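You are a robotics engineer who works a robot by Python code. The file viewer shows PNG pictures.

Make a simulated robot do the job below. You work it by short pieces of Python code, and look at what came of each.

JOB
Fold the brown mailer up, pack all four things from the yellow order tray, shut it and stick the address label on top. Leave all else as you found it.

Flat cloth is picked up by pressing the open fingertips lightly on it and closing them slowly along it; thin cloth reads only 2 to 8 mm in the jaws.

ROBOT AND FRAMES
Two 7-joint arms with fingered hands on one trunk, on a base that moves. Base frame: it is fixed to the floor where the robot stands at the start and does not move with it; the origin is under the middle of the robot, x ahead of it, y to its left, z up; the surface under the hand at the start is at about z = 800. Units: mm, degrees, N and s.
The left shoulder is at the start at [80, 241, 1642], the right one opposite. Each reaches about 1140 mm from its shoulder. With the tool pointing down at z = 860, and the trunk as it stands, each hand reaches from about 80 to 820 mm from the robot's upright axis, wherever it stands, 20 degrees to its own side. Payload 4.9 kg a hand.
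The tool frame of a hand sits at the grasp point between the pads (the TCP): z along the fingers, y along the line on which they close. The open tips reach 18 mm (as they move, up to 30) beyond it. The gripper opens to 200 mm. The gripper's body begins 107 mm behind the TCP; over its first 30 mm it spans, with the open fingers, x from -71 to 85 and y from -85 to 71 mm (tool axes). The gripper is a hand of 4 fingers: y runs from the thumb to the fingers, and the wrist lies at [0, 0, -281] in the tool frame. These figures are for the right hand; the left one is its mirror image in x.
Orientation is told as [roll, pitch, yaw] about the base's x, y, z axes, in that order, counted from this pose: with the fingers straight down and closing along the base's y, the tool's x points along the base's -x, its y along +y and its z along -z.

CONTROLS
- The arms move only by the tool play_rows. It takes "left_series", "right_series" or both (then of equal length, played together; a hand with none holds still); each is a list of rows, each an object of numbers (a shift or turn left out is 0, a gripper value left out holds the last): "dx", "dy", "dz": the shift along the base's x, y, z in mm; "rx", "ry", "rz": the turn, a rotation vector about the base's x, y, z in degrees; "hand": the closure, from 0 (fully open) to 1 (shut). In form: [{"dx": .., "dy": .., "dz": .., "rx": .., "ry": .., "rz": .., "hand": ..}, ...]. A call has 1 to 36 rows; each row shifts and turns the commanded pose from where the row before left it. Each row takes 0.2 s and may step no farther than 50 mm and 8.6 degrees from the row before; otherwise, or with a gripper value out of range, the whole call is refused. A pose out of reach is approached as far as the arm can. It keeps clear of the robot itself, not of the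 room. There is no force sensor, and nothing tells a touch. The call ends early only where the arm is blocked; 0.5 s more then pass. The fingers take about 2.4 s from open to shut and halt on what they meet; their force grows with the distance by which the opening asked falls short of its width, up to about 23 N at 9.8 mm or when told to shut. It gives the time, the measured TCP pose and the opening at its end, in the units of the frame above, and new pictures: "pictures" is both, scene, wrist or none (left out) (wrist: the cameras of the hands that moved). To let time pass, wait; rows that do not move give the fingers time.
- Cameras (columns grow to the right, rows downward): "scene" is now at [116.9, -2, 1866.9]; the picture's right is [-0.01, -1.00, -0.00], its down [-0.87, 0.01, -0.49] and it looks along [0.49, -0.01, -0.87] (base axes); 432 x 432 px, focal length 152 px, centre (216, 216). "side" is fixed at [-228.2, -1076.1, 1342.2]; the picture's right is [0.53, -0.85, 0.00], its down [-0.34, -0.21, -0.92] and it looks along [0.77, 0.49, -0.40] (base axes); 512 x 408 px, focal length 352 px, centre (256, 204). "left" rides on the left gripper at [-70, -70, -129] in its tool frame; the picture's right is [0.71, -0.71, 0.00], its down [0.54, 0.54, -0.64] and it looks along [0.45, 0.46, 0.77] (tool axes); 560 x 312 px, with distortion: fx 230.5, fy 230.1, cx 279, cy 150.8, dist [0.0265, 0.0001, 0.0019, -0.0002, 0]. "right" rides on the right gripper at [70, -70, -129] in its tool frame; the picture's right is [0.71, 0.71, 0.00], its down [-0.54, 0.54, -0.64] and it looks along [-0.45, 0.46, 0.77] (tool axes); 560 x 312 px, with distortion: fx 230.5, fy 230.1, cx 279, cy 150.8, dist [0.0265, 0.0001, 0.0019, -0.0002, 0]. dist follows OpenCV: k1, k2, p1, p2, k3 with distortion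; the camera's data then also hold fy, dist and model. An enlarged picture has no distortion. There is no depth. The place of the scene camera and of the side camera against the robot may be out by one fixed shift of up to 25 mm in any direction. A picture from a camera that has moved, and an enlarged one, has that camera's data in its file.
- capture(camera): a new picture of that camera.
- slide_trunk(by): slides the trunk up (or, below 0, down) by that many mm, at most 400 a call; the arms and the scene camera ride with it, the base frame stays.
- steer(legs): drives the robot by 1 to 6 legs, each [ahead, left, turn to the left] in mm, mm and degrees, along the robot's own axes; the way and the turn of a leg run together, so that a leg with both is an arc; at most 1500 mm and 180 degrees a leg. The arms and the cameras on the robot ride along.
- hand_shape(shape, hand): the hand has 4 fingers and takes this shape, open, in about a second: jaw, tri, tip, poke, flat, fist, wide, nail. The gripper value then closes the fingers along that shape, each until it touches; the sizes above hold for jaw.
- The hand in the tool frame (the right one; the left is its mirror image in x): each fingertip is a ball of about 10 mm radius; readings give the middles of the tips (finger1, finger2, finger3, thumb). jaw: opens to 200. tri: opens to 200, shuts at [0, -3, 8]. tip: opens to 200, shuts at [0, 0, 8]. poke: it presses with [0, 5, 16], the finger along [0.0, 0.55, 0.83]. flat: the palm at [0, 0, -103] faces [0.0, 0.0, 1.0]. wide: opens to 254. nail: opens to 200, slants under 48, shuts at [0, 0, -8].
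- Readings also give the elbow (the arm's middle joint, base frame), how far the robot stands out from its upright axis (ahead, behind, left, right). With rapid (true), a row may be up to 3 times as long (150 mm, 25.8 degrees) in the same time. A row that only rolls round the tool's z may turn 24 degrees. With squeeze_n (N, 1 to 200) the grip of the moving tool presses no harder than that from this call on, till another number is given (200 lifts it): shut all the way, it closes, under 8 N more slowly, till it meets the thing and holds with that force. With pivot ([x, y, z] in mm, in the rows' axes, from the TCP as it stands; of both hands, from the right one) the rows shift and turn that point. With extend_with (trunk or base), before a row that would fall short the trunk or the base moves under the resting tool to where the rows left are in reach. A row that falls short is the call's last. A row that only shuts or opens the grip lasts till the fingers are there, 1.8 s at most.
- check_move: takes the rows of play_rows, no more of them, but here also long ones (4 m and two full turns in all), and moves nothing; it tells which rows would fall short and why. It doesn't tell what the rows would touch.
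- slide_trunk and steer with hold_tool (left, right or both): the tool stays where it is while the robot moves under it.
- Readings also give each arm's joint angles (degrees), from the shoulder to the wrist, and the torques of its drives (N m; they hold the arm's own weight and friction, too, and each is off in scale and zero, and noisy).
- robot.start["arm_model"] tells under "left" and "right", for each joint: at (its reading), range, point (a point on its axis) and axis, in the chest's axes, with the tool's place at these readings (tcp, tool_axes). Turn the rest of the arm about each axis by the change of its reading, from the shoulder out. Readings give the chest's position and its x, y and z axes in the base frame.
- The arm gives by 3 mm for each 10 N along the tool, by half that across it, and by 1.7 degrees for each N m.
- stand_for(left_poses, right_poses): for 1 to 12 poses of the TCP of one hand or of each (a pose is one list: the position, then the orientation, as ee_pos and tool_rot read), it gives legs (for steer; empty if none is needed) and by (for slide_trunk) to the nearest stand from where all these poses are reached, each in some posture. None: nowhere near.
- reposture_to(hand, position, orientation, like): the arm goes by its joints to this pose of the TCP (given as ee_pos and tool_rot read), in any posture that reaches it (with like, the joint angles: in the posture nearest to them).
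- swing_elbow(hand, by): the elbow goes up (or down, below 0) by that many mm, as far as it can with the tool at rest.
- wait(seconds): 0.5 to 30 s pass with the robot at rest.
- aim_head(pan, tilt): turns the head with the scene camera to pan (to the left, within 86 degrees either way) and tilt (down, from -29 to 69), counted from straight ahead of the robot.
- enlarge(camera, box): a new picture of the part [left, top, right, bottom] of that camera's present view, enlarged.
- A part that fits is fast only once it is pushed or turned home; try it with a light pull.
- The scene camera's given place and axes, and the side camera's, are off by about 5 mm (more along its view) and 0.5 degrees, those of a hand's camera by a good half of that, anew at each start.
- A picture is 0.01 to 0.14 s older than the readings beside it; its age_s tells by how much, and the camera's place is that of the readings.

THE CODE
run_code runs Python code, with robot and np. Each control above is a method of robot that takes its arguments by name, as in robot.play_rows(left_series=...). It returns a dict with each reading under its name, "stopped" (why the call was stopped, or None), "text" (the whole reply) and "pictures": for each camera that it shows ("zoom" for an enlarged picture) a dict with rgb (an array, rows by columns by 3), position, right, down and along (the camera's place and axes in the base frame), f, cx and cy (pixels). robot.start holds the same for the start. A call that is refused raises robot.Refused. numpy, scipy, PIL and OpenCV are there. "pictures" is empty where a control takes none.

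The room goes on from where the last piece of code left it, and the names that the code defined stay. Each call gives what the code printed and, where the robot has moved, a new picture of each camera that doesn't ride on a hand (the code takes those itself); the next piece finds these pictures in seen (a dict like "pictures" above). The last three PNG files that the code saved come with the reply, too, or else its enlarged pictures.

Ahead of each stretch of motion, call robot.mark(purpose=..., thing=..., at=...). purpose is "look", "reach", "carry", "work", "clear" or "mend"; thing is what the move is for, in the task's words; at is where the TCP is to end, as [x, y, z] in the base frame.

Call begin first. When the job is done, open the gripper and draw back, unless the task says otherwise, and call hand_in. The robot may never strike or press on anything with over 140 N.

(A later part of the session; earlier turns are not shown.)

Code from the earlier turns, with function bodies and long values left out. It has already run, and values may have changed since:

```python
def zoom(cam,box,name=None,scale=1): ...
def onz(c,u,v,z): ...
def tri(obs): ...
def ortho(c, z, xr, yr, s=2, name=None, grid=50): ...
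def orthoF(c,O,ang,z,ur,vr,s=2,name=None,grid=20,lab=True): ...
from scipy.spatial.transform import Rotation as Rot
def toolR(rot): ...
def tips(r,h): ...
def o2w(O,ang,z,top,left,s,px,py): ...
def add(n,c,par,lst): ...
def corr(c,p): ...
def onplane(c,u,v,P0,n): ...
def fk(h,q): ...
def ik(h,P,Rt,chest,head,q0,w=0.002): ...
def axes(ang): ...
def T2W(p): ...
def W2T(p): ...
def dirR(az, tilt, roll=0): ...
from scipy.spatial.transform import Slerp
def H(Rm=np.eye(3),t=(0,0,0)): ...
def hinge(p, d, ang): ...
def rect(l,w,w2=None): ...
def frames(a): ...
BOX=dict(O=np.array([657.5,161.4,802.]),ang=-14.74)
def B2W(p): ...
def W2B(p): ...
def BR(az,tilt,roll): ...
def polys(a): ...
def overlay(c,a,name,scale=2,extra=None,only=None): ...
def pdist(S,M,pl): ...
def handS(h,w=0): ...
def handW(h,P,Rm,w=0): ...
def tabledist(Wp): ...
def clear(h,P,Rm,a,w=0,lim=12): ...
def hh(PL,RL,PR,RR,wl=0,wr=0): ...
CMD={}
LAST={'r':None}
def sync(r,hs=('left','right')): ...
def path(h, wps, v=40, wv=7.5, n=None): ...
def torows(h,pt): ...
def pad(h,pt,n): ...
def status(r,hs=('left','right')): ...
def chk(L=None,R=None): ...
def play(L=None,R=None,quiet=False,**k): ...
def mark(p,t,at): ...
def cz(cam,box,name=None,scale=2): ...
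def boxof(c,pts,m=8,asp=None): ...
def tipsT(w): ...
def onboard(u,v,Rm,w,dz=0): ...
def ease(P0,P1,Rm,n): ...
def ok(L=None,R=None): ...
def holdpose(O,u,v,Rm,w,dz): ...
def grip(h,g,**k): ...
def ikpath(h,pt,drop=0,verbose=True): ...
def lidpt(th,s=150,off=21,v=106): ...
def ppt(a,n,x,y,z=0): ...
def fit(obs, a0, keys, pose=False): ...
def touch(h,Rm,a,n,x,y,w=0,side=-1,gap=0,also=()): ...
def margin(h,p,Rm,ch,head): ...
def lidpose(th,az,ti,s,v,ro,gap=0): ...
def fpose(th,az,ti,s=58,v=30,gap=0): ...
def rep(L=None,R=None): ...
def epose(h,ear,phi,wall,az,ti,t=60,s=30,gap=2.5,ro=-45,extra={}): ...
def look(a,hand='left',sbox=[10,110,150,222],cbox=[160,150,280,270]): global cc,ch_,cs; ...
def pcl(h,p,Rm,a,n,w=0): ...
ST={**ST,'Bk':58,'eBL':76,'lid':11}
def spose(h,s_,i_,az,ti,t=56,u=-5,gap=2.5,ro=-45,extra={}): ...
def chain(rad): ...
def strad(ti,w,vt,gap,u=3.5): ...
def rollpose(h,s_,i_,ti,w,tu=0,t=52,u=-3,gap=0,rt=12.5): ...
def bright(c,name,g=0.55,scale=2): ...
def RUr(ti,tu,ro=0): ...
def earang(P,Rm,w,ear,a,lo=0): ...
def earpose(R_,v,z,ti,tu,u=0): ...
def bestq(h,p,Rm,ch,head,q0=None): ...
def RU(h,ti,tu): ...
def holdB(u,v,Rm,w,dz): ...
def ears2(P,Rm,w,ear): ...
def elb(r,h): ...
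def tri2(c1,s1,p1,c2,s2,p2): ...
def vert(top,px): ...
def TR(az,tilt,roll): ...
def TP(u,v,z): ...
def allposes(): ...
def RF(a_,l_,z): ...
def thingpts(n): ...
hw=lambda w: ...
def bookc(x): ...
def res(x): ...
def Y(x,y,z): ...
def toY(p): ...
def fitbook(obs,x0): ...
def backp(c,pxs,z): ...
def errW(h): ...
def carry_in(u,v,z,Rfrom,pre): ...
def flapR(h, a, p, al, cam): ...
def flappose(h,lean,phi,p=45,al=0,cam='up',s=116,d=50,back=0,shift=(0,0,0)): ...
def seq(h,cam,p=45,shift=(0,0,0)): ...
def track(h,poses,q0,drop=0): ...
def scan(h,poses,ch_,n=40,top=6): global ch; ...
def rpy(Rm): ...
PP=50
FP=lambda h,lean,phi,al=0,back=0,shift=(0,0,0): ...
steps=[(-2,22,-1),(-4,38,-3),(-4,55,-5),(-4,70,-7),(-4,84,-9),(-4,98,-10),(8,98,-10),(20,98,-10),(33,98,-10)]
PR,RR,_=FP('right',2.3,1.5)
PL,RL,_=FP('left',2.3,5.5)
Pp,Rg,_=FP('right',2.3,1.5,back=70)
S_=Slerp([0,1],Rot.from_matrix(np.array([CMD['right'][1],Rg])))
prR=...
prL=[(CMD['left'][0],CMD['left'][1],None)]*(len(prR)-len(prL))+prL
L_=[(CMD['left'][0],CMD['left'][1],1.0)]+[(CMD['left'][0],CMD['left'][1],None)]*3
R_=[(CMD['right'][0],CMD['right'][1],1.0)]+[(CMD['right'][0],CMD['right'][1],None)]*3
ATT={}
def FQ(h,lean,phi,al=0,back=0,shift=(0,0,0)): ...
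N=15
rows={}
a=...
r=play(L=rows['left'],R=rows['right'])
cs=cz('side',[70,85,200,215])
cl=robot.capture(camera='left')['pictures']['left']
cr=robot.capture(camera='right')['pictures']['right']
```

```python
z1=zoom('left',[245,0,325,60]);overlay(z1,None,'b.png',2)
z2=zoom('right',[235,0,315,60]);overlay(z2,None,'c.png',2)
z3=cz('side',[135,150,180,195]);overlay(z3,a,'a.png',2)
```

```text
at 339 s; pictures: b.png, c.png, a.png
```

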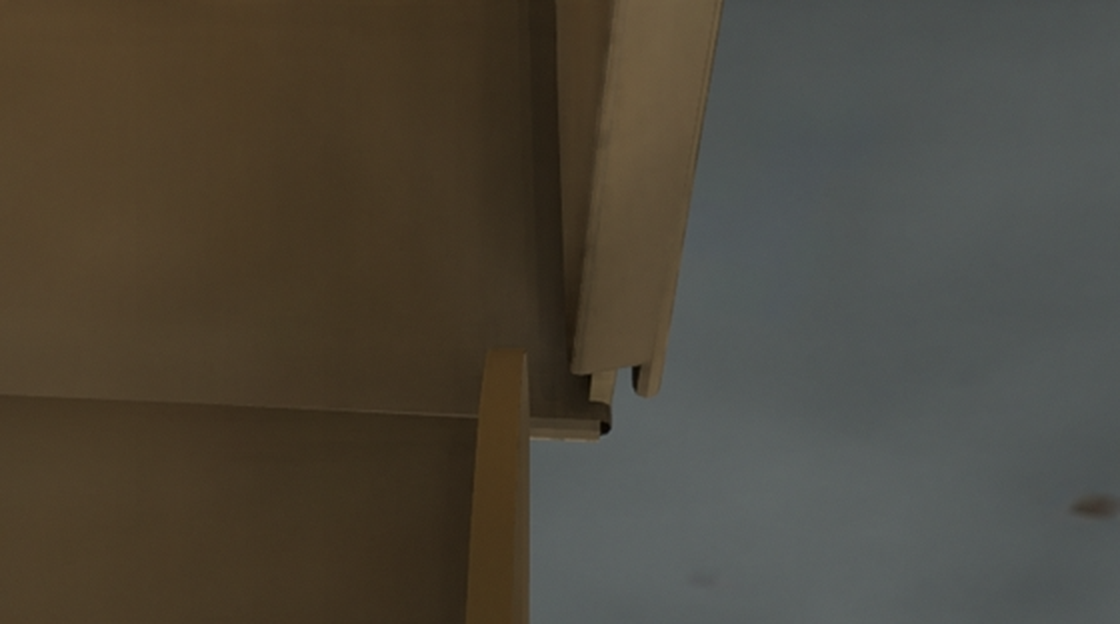

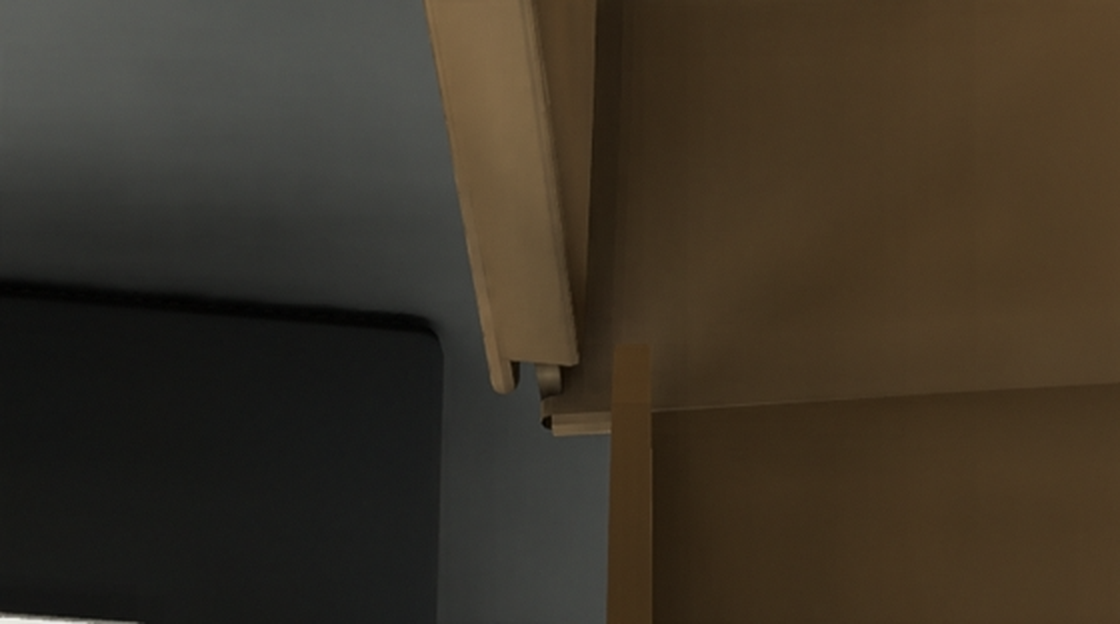

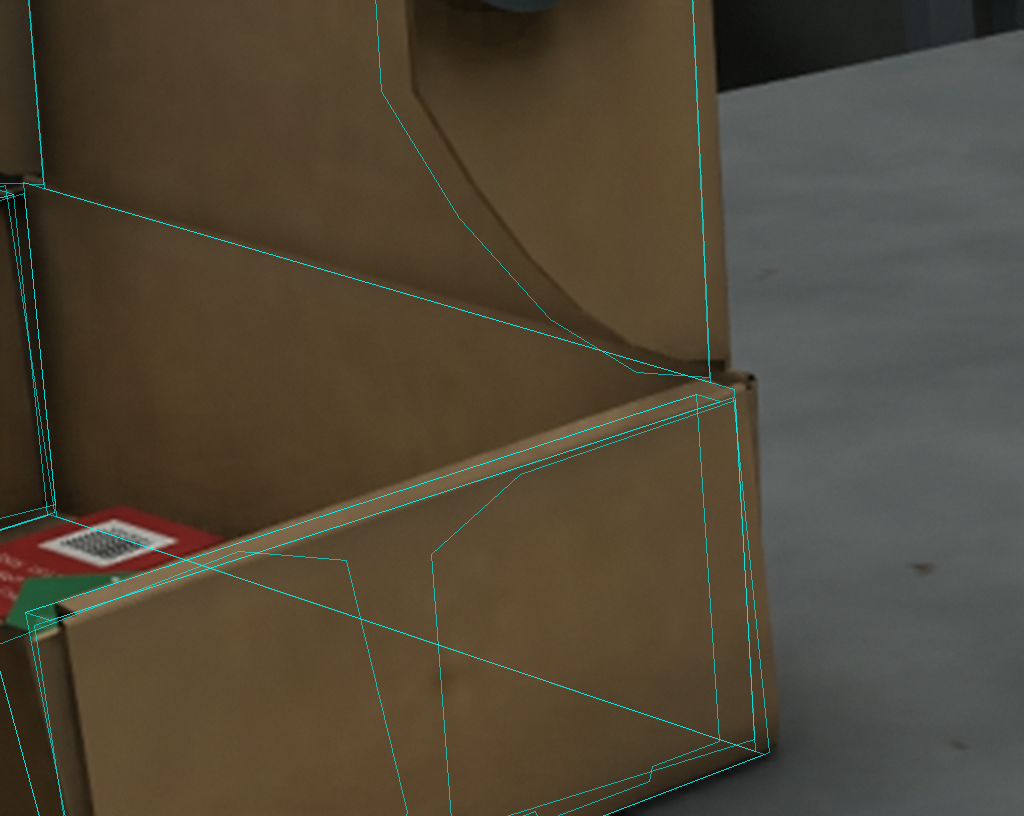

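```python
N=11;rows={};SH=np.array([0,22.,0])
for h in('left','right'):
    o=[];ex=np.array([0,-0.5,0]) if h=='left' else np.array([-1,2.,0])
    for i in range(1,N+1):
        t=i/N;t2=t*0.5+0.5*t*t*(3-2*t);b=min(1,t*4)
        P,Rm,a=FQ(h,-4+38*t2,98,-4,shift=SH*t2+(ex+[0,0,-2.5])*b);o.append((P,Rm,None))
    rows[h]=o
good=ok(L=rows['left'],R=rows['right']);print(good)
for h in rows:
    P,Rm,_=rows[h][-1];print(h,clear(h,P-axes(BOX['ang'])@SH,Rm,a,w=40,lim=25),track(h,rows[h],LAST['r'][h+'_joint angles'])[-1][2][3].round())
if good:
    mark('work','lid of the brown mailer',rows['right'][-1][0])
    r=play(L=rows['left'],R=rows['right'])
    BOX['O']=B2W(SH)
    for h in('left','right'): print(W2B(tips(r,h)).mean(0).round(1),elb(r,h))
    cs=cz('side',[70,85,200,215]);overlay(cs,a,'a.png',2)
    cl=robot.capture(camera='left')['pictures']['left'];overlay(cl,a,'b.png',2)
    cr=robot.capture(camera='right')['pictures']['right'];overlay(cr,a,'c.png',2)
```

```text
True
left lid/tip:12 lid/fing:15 tuck/fing:18 dL/tip:8 dL/fing:17 [ -12.  128. -425.]
right lid/tip:16 lid/fing:19 tuck/fing:22 dR/tip:7 dR/fing:16 [ -12.  -91. -414.]
left B [-13.  136.3 153.1] err [-1.1  0.7  1.3] rot 0.6 w 3.7 q [14.1, -17.2, -24.4, 99.3, -59.0, -16.2, 11.6] tq [0.9, 2.86, -4.27, 10.59, -0.46, 1.33, 0.36] 
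   tips [[-11.7, 1.1, 7.3], [-0.3, 11.9, 8.4], [11.2, -0.5, 7.3], [-0.3, -11.1, 8.2]]
right B [-12.9 -92.1 148.5] err [ 1.6 -2.5 -0.3] rot 0.3 w 6.3 q [18.3, -16.1, -33.9, 96.5, -70.3, -20.3, 22.4] tq [-3.1, 2.81, -7.11, 12.73, -0.05, 1.47, -0.22] 
   tips [[10.8, 0.4, 6.8], [-0.3, 11.1, 7.3], [-10.6, -0.5, 8.5], [-0.3, -11.7, 7.1]]
t 344.5 stopped None
[ -5.5 114.3 151. ] [  -7.  198. 1123.]
[  -5.8 -114.7  146.4] [   2. -195. 1120.]
at 345 s; pictures: scene, side, a.png, b.png, c.png
```

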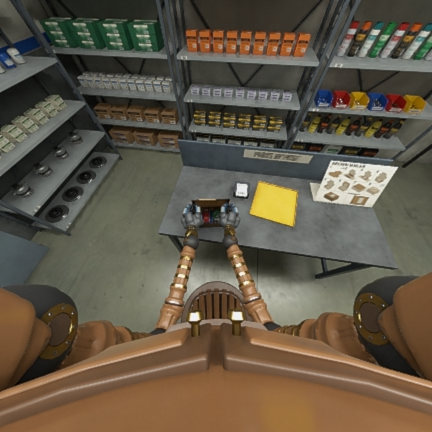

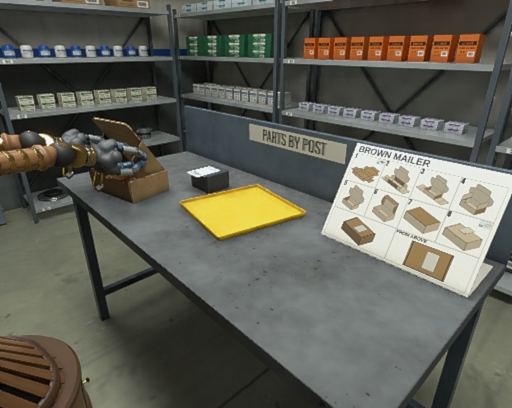

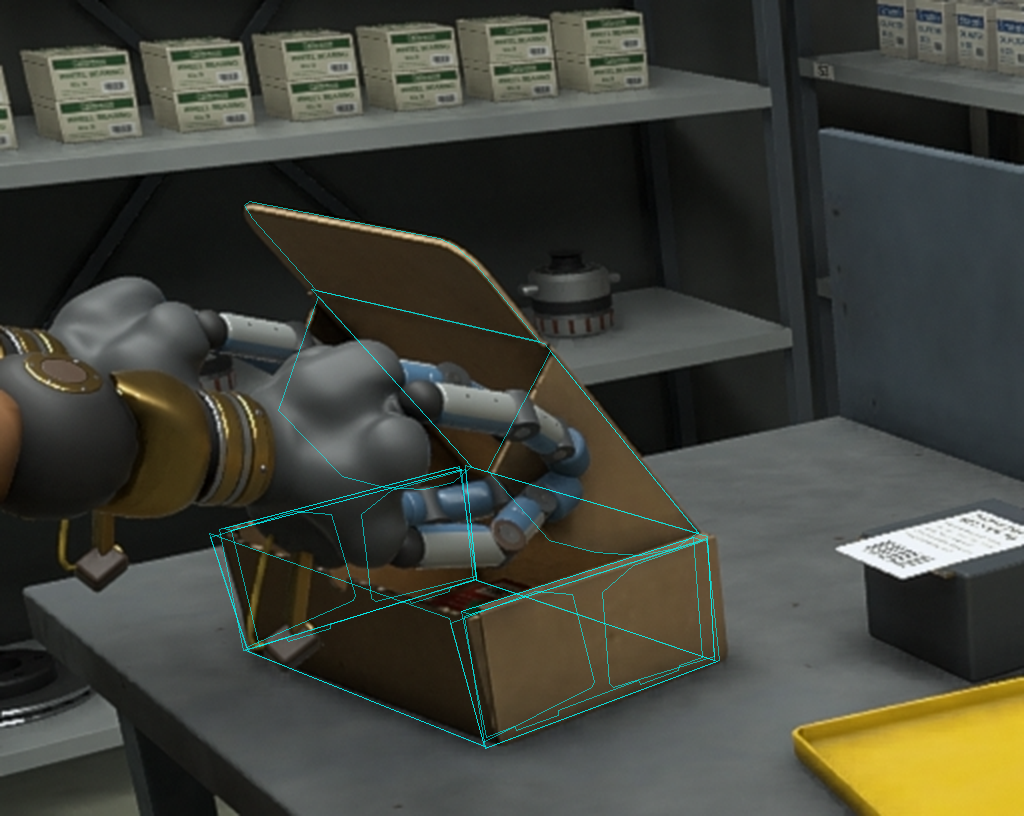

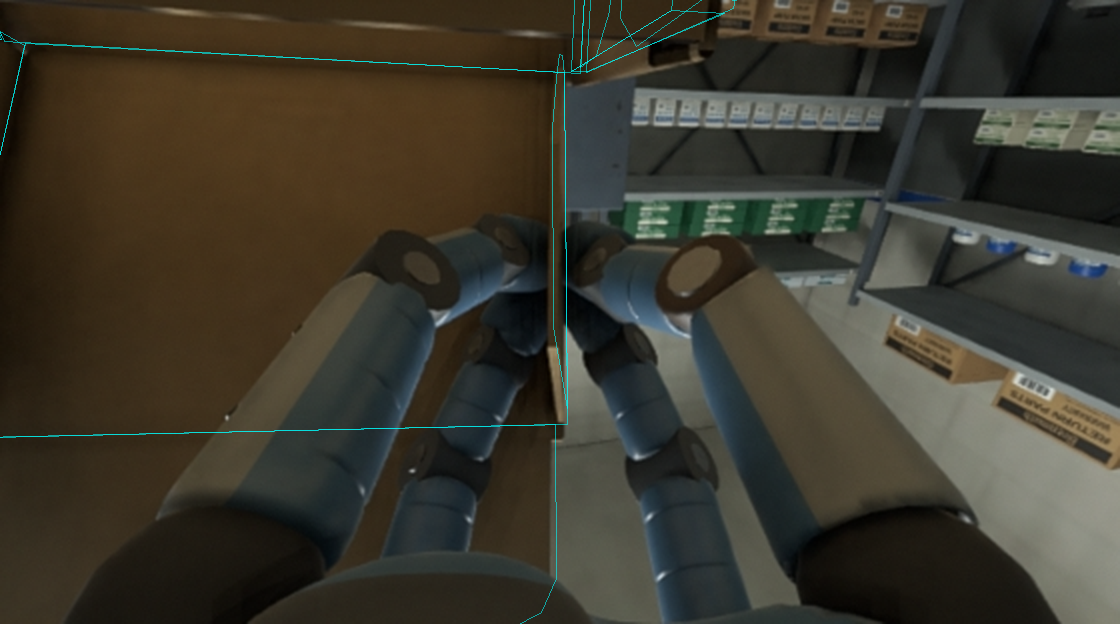

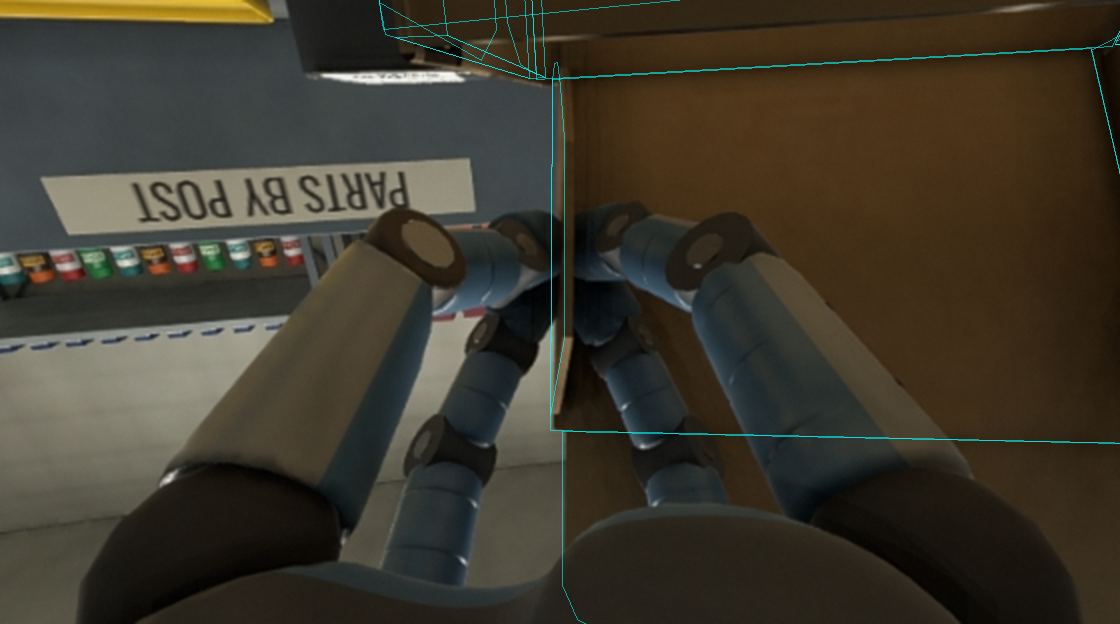

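```python
ST.update(lid=34+90-ST['Bk'],dL=87,dR=87)
def st(delta,psi): return {**ST,'lid':90-delta+90-ST['Bk'],'tuck':psi}
def tuckpose(delta,psi,ell,tau,w,gap=0,v=0,rt=11.5):
    a=st(delta,psi);M=frames(a)['tuck'][0];c=(M@np.array([ell,0,-(1.5+rt+gap),1]))[:3];c[1]=v
    Rm=BR(0,tau,-45);tp=tipsT(w)@Rm.T@axes(BOX['ang']);k_=np.argsort(tp[:,0])[:2]
    return B2W(c-tp[k_].mean(0)),Rm,a
WT=120
traj=[(56,0,62,14),(50,15,62,15),(45,30,62,17),(42,45,62,19),(40,60,61,20),(38,75,60,21),(36,90,58,22),(33,100,57,22),(28,101,56,22),(23,101,55,22),(20,100,54,22)]
Rs=RU('left',25,24)
def stoppose(gap=0,v=40,w=176):
    a=st(56,0);tp=tipsT(w)@Rs.T@axes(BOX['ang']);k_=np.argsort(tp[:,0])[:2];m=tp[k_].mean(0)
    n=np.array([np.cos(np.radians(24)),0,np.sin(np.radians(24))]);P=np.array([150,v,46.])-m
    for it in range(60):
        d=min(pcl('left',B2W(P),Rs,a,k,w) for k in('Bk','lid'))-gap
        if abs(d)<0.1: break
        P[0]-=d*0.8
    return B2W(P)
PS=stoppose();print(W2B(PS).round(1),(W2B(tipsT(176)@Rs.T+PS)).round(),clear('left',PS,Rs,st(56,0),w=176,lim=15))
for t_ in traj:
    P,Rm,a=tuckpose(*t_,WT);tip=(frames(a)['tuck'][0]@np.array([77,0,0,1]))[:3]
    print(t_,W2B(P).round(),'tip',tip[[0,2]].round(),clear('right',P,Rm,a,w=WT,lim=10),'hh',round(hh(PS,Rs,P,Rm,176,WT)))
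# right approach
h='right';P0,R0_=CMD[h];zt=R0_[:,2];A=axes(BOX['ang'])
P1,R1,_=tuckpose(56,0,62,14,WT,gap=3)
appR=[(P0+A@[0,-6,0]-8*zt,R0_,hw(46),6),(P0+A@[0,-9,0]-75*zt,R0_,None,22),(B2W((-135,-85,265)),BR(0,48,-45),hw(WT),35),(B2W((-75,-30,345)),BR(0,22,-45),None,35),(P1+A@[-8,0,32],R1,None,30),(P1,R1,None,12)]
prR=path(h,appR)
for p,q,g in prR:
    c_=clear(h,p,q,st(56,0),w=46 if W2B(p)[2]<200 else WT,lim=15);print(W2B(p).round(),g,c_,'hh',round(hh(*CMD['left'],p,q,6,WT)))
print(rep(R=path(h,appR+[tuckpose(*t_,WT)[:2] for t_ in traj])))
```

```text
[213.3  43.4  80.8] [[291. 103.  76.]
 [268. -23. 129.]
 [141. -23.  73.]
 [165. 103.  19.]] lid/cam:-0 dL/cam:7 table/0:12
(56, 0, 62, 14) [ 18.   0. 301.] tip [-47. 286.] tuck/tip:2 tuck/fing:7 hh 66
(50, 15, 62, 15) [-16.  -0. 278.] tip [-81. 256.] tuck/tip:1 hh 77
(45, 30, 62, 17) [-40.  -0. 252.] tip [-103.  222.] tuck/tip:2 hh 91
(42, 45, 62, 19) [-53.  -0. 229.] tip [-112.  191.] tuck/tip:2 hh 94
(40, 60, 61, 20) [-57.   0. 207.] tip [-111.  164.] tuck/tip:1 hh 83
(38, 75, 60, 21) [-55.   0. 186.] tip [-104.  140.] tuck/tip:2 hh 71
(36, 90, 58, 22) [-48.   0. 168.] tip [-91. 119.] tuck/tip:1 hh 60
(33, 100, 57, 22) [-42.  -0. 153.] tip [-81. 103.] tuck/tip:1 hh 53
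(28, 101, 56, 22) [-45.  -0. 138.] tip [-81.  88.] lid/tip:7 tuck/tip:2 hh 53
(23, 101, 55, 22) [-46.   0. 123.] tip [-81.  73.] F/tip:5 lid/tip:2 tuck/tip:1 hh 53
(20, 100, 54, 22) [-48.  -0. 115.] tip [-82.  64.] F/tip:-2 lid/tip:-1 tuck/tip:1 hh 54
[ -18. -116.  150.] 0.8188976377952756 dR/tip:3 dR/fing:14 hh 76
[ -25. -117.  152.] None dR/tip:5 hh 78
[ -45. -118.  156.] None dR/tip:9 hh 83
[ -70. -118.  163.] None  hh 86
[ -90. -117.  172.] 0.5275590551181102  hh 82
[-107. -111.  193.] 0.5275590551181102  hh 77
[-123. -102.  223.] 0.5275590551181102  hh 75
[-134.  -90.  254.] 0.5275590551181102  hh 73
[-133.  -77.  281.] None  hh 70
[-119.  -61.  310.] None  hh 72
[-97. -44. 335.] None  hh 75
[-74. -30. 345.] None  hh 79
[-45. -18. 344.] None  hh 79
[-10.  -6. 340.] None  hh 86
[ 12.  -0. 335.] None  hh 88
[ 17.   0. 328.] None  hh 83
[ 20.   0. 317.] None tuck/tip:12 hh 73
[ 21.  -0. 302.] None tuck/tip:4 tuck/fing:9 hh 60
every row is in reach
at 345 s; pictures: scene, side
```

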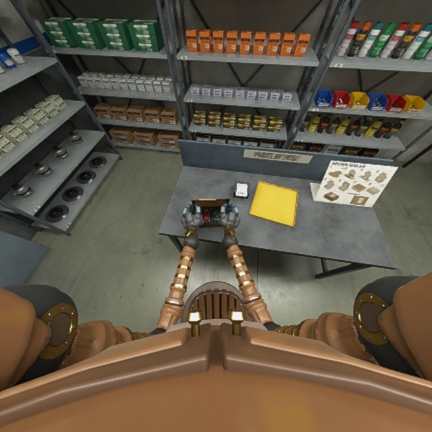

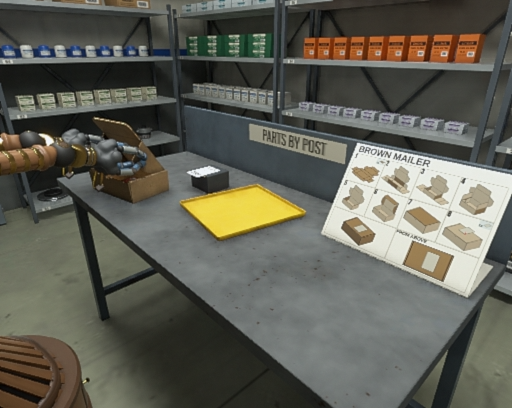

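```python
mark('reach','tuck flap of the brown mailer',P1)
r=play(R=[(P0+A@[0,-2,0],R0_,hw(46))]+prR)
a=st(56,0)
cs=cz('side',[70,75,200,205]);overlay(cs,a,'a.png',2)
cc=cz('scene',[175,165,255,245]);overlay(cc,a,'b.png',2.5)
cr=robot.capture(camera='right')['pictures']['right'];overlay(cr,a,'c.png',2)
print(elb(r,'right'))
```

```text
right B [ 21.5  -1.8 303.1] err [ 0.6 -1.8  0.6] rot 0.2 w 118.9 q [-58.4, 33.9, 45.3, 97.5, -28.3, -105.6, -41.3] tq [-0.85, 26.4, -8.57, 11.08, 0.48, 0.52, -0.08] 
   tips [[68.8, 0.0, 7.5], [0.8, 68.1, 8.1], [-68.5, 0.4, 8.3], [0.4, -68.0, 8.0]]
t 353.5 stopped None
[ 250.  -27. 1208.]
at 353 s; pictures: scene, side, a.png, b.png, c.png
```

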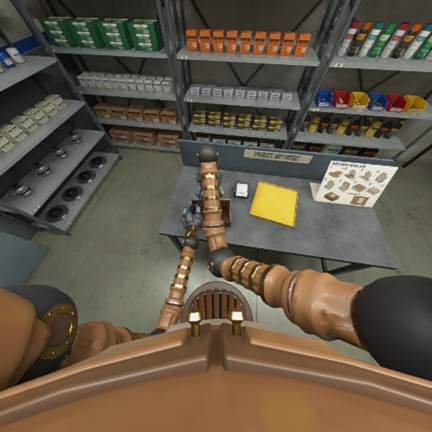

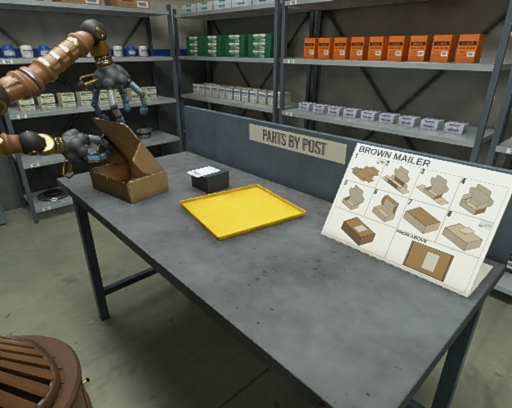

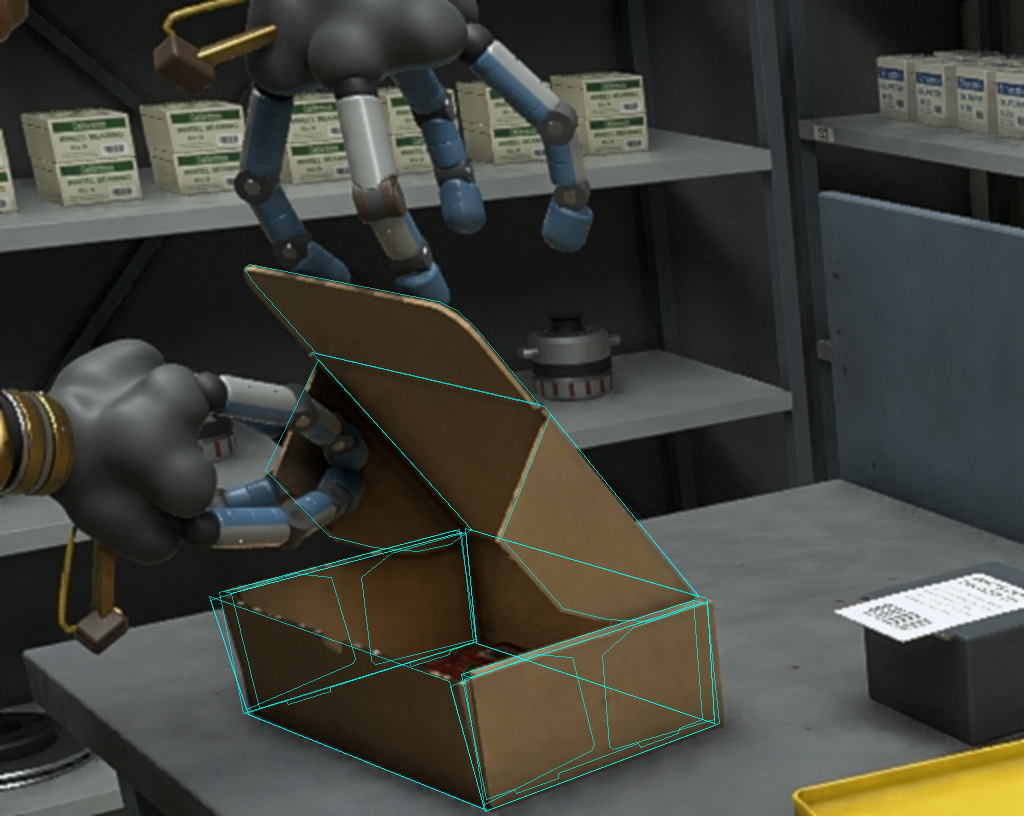

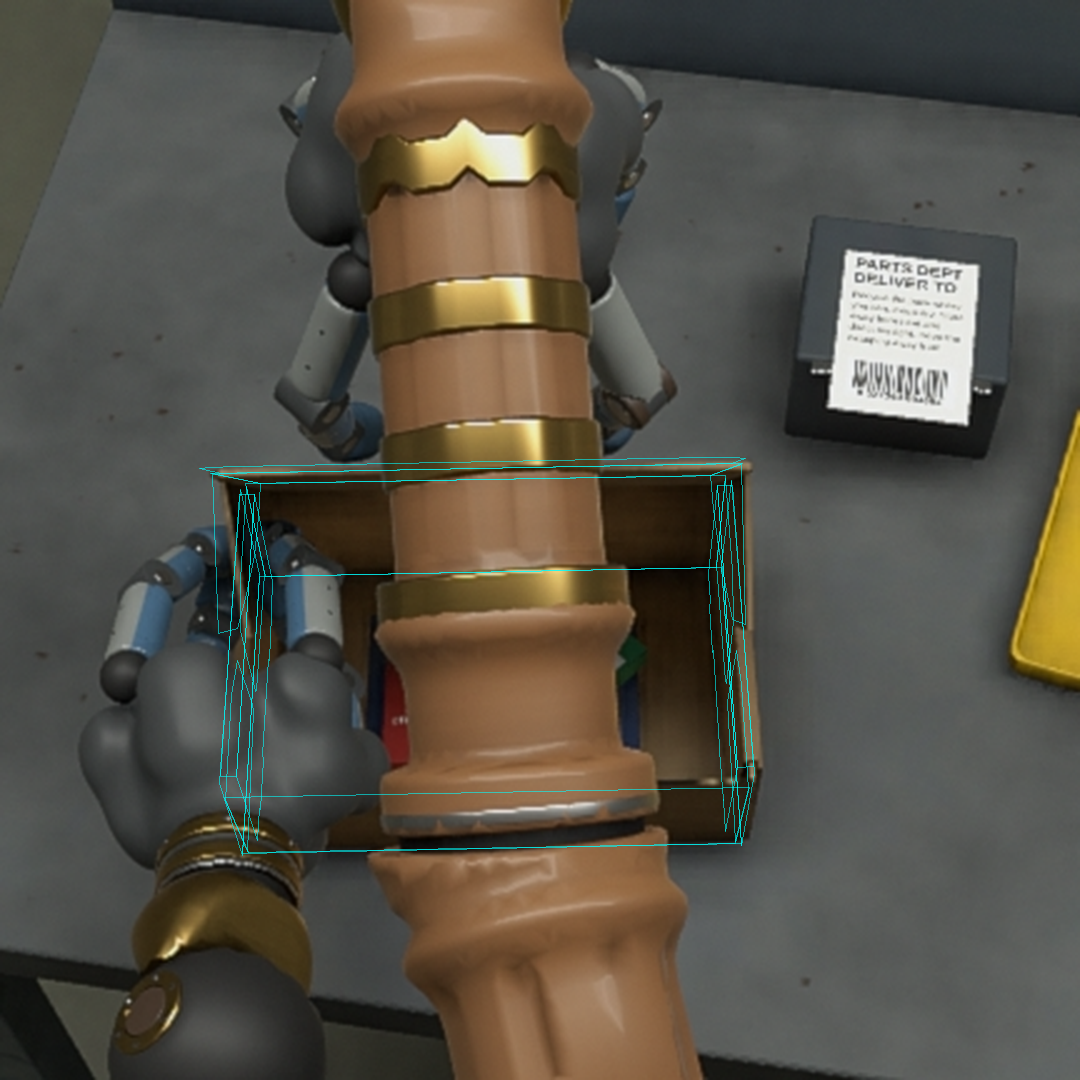

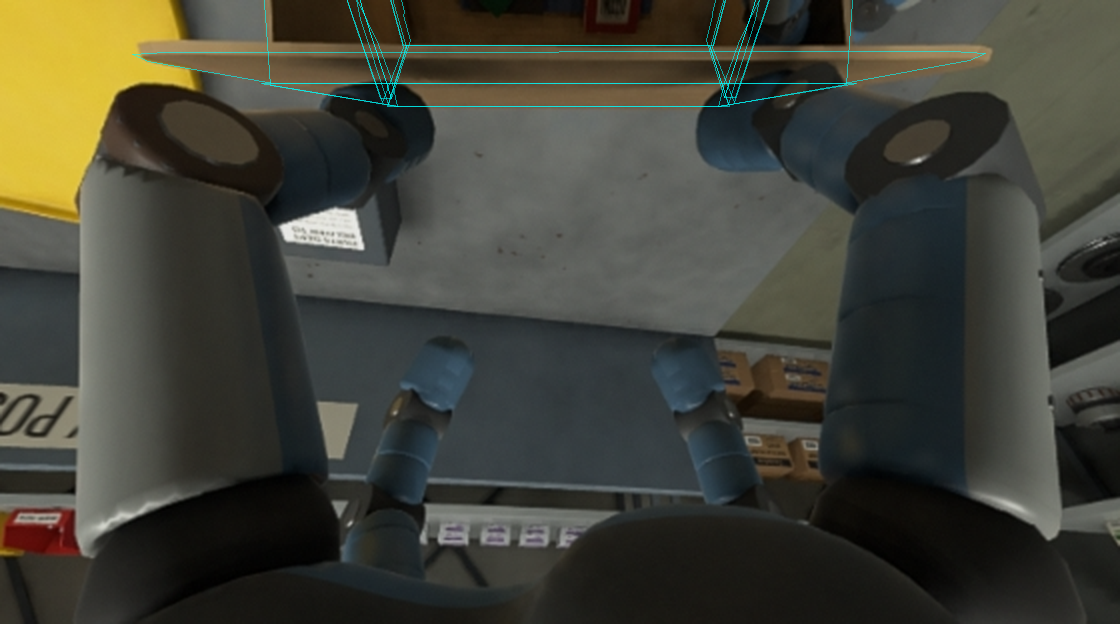

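```python
obs=[(cs,2,(491,805),'base',(-86.5,-131)),(cs,2,(721,721),'base',(86.5,-131)),(cs,2,(249,711),'base',(-86.5,131)),
     (cc,2.5,(748,839),'base',(-86.5,-131)),(cc,2.5,(250,849),'base',(-86.5,131)),(cs,2,(548,409),'lid',(169.5,-120)),(cs,2,(311,355),'lid',(169.5,120))]
a=fit(obs,st(56,0),['lid'],pose=True)
A=axes(BOX['ang'])
Rs=A@Rot.from_rotvec([0,-np.radians(24),0]).as_matrix()@A.T@BR(-90,25,135)
PS=stoppose(gap=1.0);print(W2B(PS).round(1),(W2B(tipsT(176)@Rs.T+PS)).round(),clear('left',PS,Rs,st(56,0),w=176,lim=15))
print([round(hh(PS,Rs,*tuckpose(*t_,WT)[:2],176,WT)) for t_ in traj])
h='left';P0,R0_=CMD[h];zt=R0_[:,2]
S_=Slerp([0,1],Rot.from_matrix(np.array([R0_,Rs])))
n24=A@np.array([np.cos(np.radians(24)),0,np.sin(np.radians(24))])
appL=[(P0+A@[0,6,0]-8*zt,R0_,None,6),(P0+A@[0,10,0]-72*zt,R0_,None,22),(B2W((-75,225,180)),S_(0.25).as_matrix(),None,35),(B2W((50,240,175)),S_(0.65).as_matrix(),1-176/200,40),(B2W((190,150,150)),Rs,None,40),(PS+n24*22-Rs[:,2]*14,Rs,None,30),(PS+n24*8,Rs,None,12)]
prL=path(h,appL);w_=46
for p,q,g in prL:
    if g: w_=176
    print(W2B(p).round(),g,clear(h,p,q,st(56,0),w=w_,lim=20),'hh',round(hh(p,q,*CMD['right'],w_,WT)))
print(rep(L=prL+[(PS,Rs,None)]));o=track(h,prL+[(PS,Rs)],LAST['r']['left_joint angles']);print(o[-1][0].round(),o[-1][2].round())
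```

```text
{'lid': 38.1} res [3.5 1.9 1.5 1.7 1.8 0.5 0.7] ('T', array([ 12.9, -87.5, 802. ]), np.float64(10.39))
[183.8  43.4  80.8] [[238. -23. 129.]
 [112. -23.  73.]
 [135. 103.  19.]
 [262. 103.  76.]] Bk/tip:1 Bk/fing:2 lid/tip:1 lid/fing:1 dL/fing:9 eBL/fing:5 sL/fing:8 tL/fing:12 iL/fing:13 table/0:12
[54, 62, 71, 80, 79, 73, 64, 59, 61, 63, 65]
[-17. 119. 153.] None lid/tip:14 lid/fing:18 tuck/fing:20 dL/tip:7 dL/fing:16 hh 46
[-25. 122. 155.] None lid/tip:19 dL/tip:9 hh 47
[-51. 121. 161.] None dL/tip:12 hh 55
[-76. 121. 169.] None  hh 70
[-82. 128. 173.] None  hh 76
[-82. 165. 177.] None  hh 91
[-80. 208. 179.] None  hh 117
[-74. 225. 180.] 0.12  hh 91
[-59. 228. 180.] 0.12  hh 93
[-36. 232. 179.] 0.12  hh 94
[ -9. 235. 178.] 0.12 dL/tip:12 hh 97
[ 21. 238. 177.] 0.12 lid/tip:18 dL/tip:12 hh 102
[ 50. 240. 175.] 0.12 lid/tip:18 dL/tip:17 hh 112
[ 82. 234. 172.] None lid/tip:17 dL/tip:17 hh 118
[122. 217. 168.] None  hh 120
[160. 191. 161.] None  hh 111
[185. 164. 154.] None  hh 105
[191. 138. 146.] None  hh 87
[194. 106. 134.] None  hh 70
[197.  74. 119.] None  hh 64
[198.  52. 105.] None  hh 59
[197.  46.  94.] None Bk/tip:20 Bk/fing:19 lid/tip:20 lid/fing:20 hh 56
[191.  43.  84.] None Bk/tip:9 Bk/fing:9 lid/tip:9 lid/fing:9 dL/fing:15 eBL/fing:12 sL/fing:15 tL/fing:19 iL/fing:20 table/0:15 hh 55
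left hand would fall short: row 15, 16, 17, 18, 19, 20, 21 (row 15: joint 1 at its end (1 is at the shoulder); short by 34.0 mm and 6.0 degrees; another posture of the arm reaches the last pose; with extend_with the robot looks fo
Traceback (most recent call last):
  File "code190", line 16, in <module>
    print(rep(L=prL+[(PS,Rs,None)]));o=track(h,prL+[(PS,Rs)],LAST['r']['left_joint angles']);print(o[-1][0].round(),o[-1][2].round())
                                                                                                                    ^^^^^^^^^^^^^^
AttributeError: 'list' object has no attribute 'round'. Did you mean: 'count'?
at 353 s; pictures: scene, side
```

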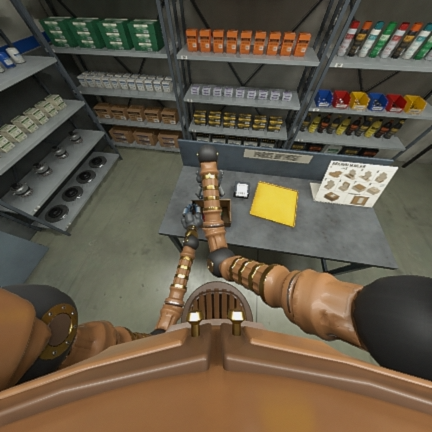

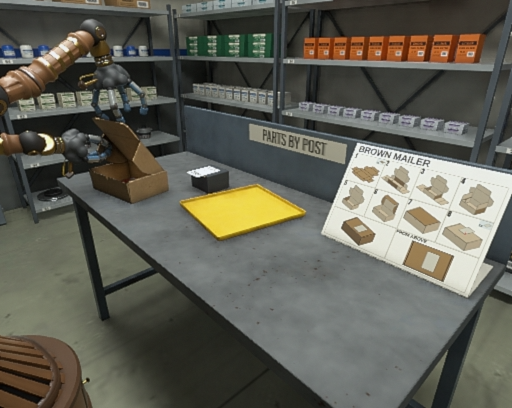

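```python
print(LAST['r']['left_joint angles'],elb(LAST['r'],'left'))
def mkL(v1,v2,z,f1,f2,u1=-75):
    return [(P0+A@[0,6,0]-8*zt,R0_,None,6),(P0+A@[0,10,0]-72*zt,R0_,None,22),(B2W((u1,v1,z)),S_(f1).as_matrix(),None,35),(B2W((50,v2,z)),S_(f2).as_matrix(),1-176/200,40),(B2W((190,150,150)),Rs,None,40),(PS+n24*22-Rs[:,2]*14,Rs,None,30),(PS+n24*8,Rs,None,12)]
for args in [(225,240,180,.4,.85),(225,240,180,.1,.5),(260,270,180,.3,.7),(260,270,180,.5,.9),(240,260,150,.3,.7),(240,260,150,.15,.45),(240,260,220,.4,.85),(225,250,170,.1,.3),(230,250,180,.3,.7,-50)]:
    pr=path('left',mkL(*args))+[(PS,Rs,None)];o=track('left',pr,LAST['r']['left_joint angles'])
    print(args,rep(L=pr)[:110],'|',o[-1][0].round(),o[-1][2][3].round(),round(max(x[1] for x in o),1))
```

```text
[14.0, -17.4, -24.3, 99.5, -58.9, -16.1, 11.4] [  -9.  199. 1122.]
(225, 240, 180, 0.4, 0.85) left hand would fall short: row 17, 18, 19, 20, 21, 22, 23, 24 (row 17: joint 1 at its end (1 is at the should | [-104.   -6.   90.   87.   25.  -31. -131.] [ 128.  280. -444.] 154.6
(225, 240, 180, 0.1, 0.5) left hand would fall short: row 16, 17, 18, 19, 20, 21, 22, 23, 24 (row 16: joint 1 at its end (1 is at the sh | [-104.   -6.   90.   87.   25.  -31. -131.] [ 128.  280. -444.] 154.6
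(260, 270, 180, 0.3, 0.7) left hand would fall short: row 16, 17, 18, 19, 20, 21, 22, 23, 24 (row 16: joint 1 at its end (1 is at the sh | [-104.   -6.   90.   87.   25.  -31. -131.] [ 128.  280. -444.] 154.6
(260, 270, 180, 0.5, 0.9) left hand would fall short: row 18, 19, 20, 21, 22, 23, 24, 25 (row 18: joint 1 at its end (1 is at the should | [-104.   -6.   90.   87.   25.  -31. -131.] [ 128.  280. -444.] 154.6
(240, 260, 150, 0.3, 0.7) left hand would fall short: row 16, 17, 18, 19, 20, 21, 22 (row 16: joint 1 at its end (1 is at the shoulder); | [-104.   -6.   90.   87.   25.  -31. -131.] [ 128.  280. -444.] 154.6
(240, 260, 150, 0.15, 0.45) left hand would fall short: row 15, 16, 17, 18, 19, 20, 21, 22, 23, 24 (row 15: joint 1 at its end (1 is at th | [-104.   -6.   90.   87.   25.  -31. -131.] [ 128.  280. -444.] 154.6
(240, 260, 220, 0.4, 0.85) left hand would fall short: row 17, 18, 19, 20, 21, 22, 23, 24 (row 17: joint 1 at its end (1 is at the should | [-104.   -6.   90.   87.   25.  -31. -131.] [ 128.  280. -444.] 154.7
(225, 250, 170, 0.1, 0.3) left hand would fall short: row 16, 17, 18, 19, 20, 21, 22, 23, 24, 25 (row 16: joint 1 at its end (1 is at th | [-104.   -6.   90.   87.   25.  -31. -131.] [ 128.  280. -444.] 154.6
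(230, 250, 180, 0.3, 0.7, -50) left hand would fall short: row 16, 17, 18, 19, 20, 21, 22 (row 16: joint 1 at its end (1 is at the shoulder); | [-104.   -6.   90.   87.   25.  -31. -131.] [ 128.  280. -444.] 154.6
at 353 s; pictures: scene, side
```

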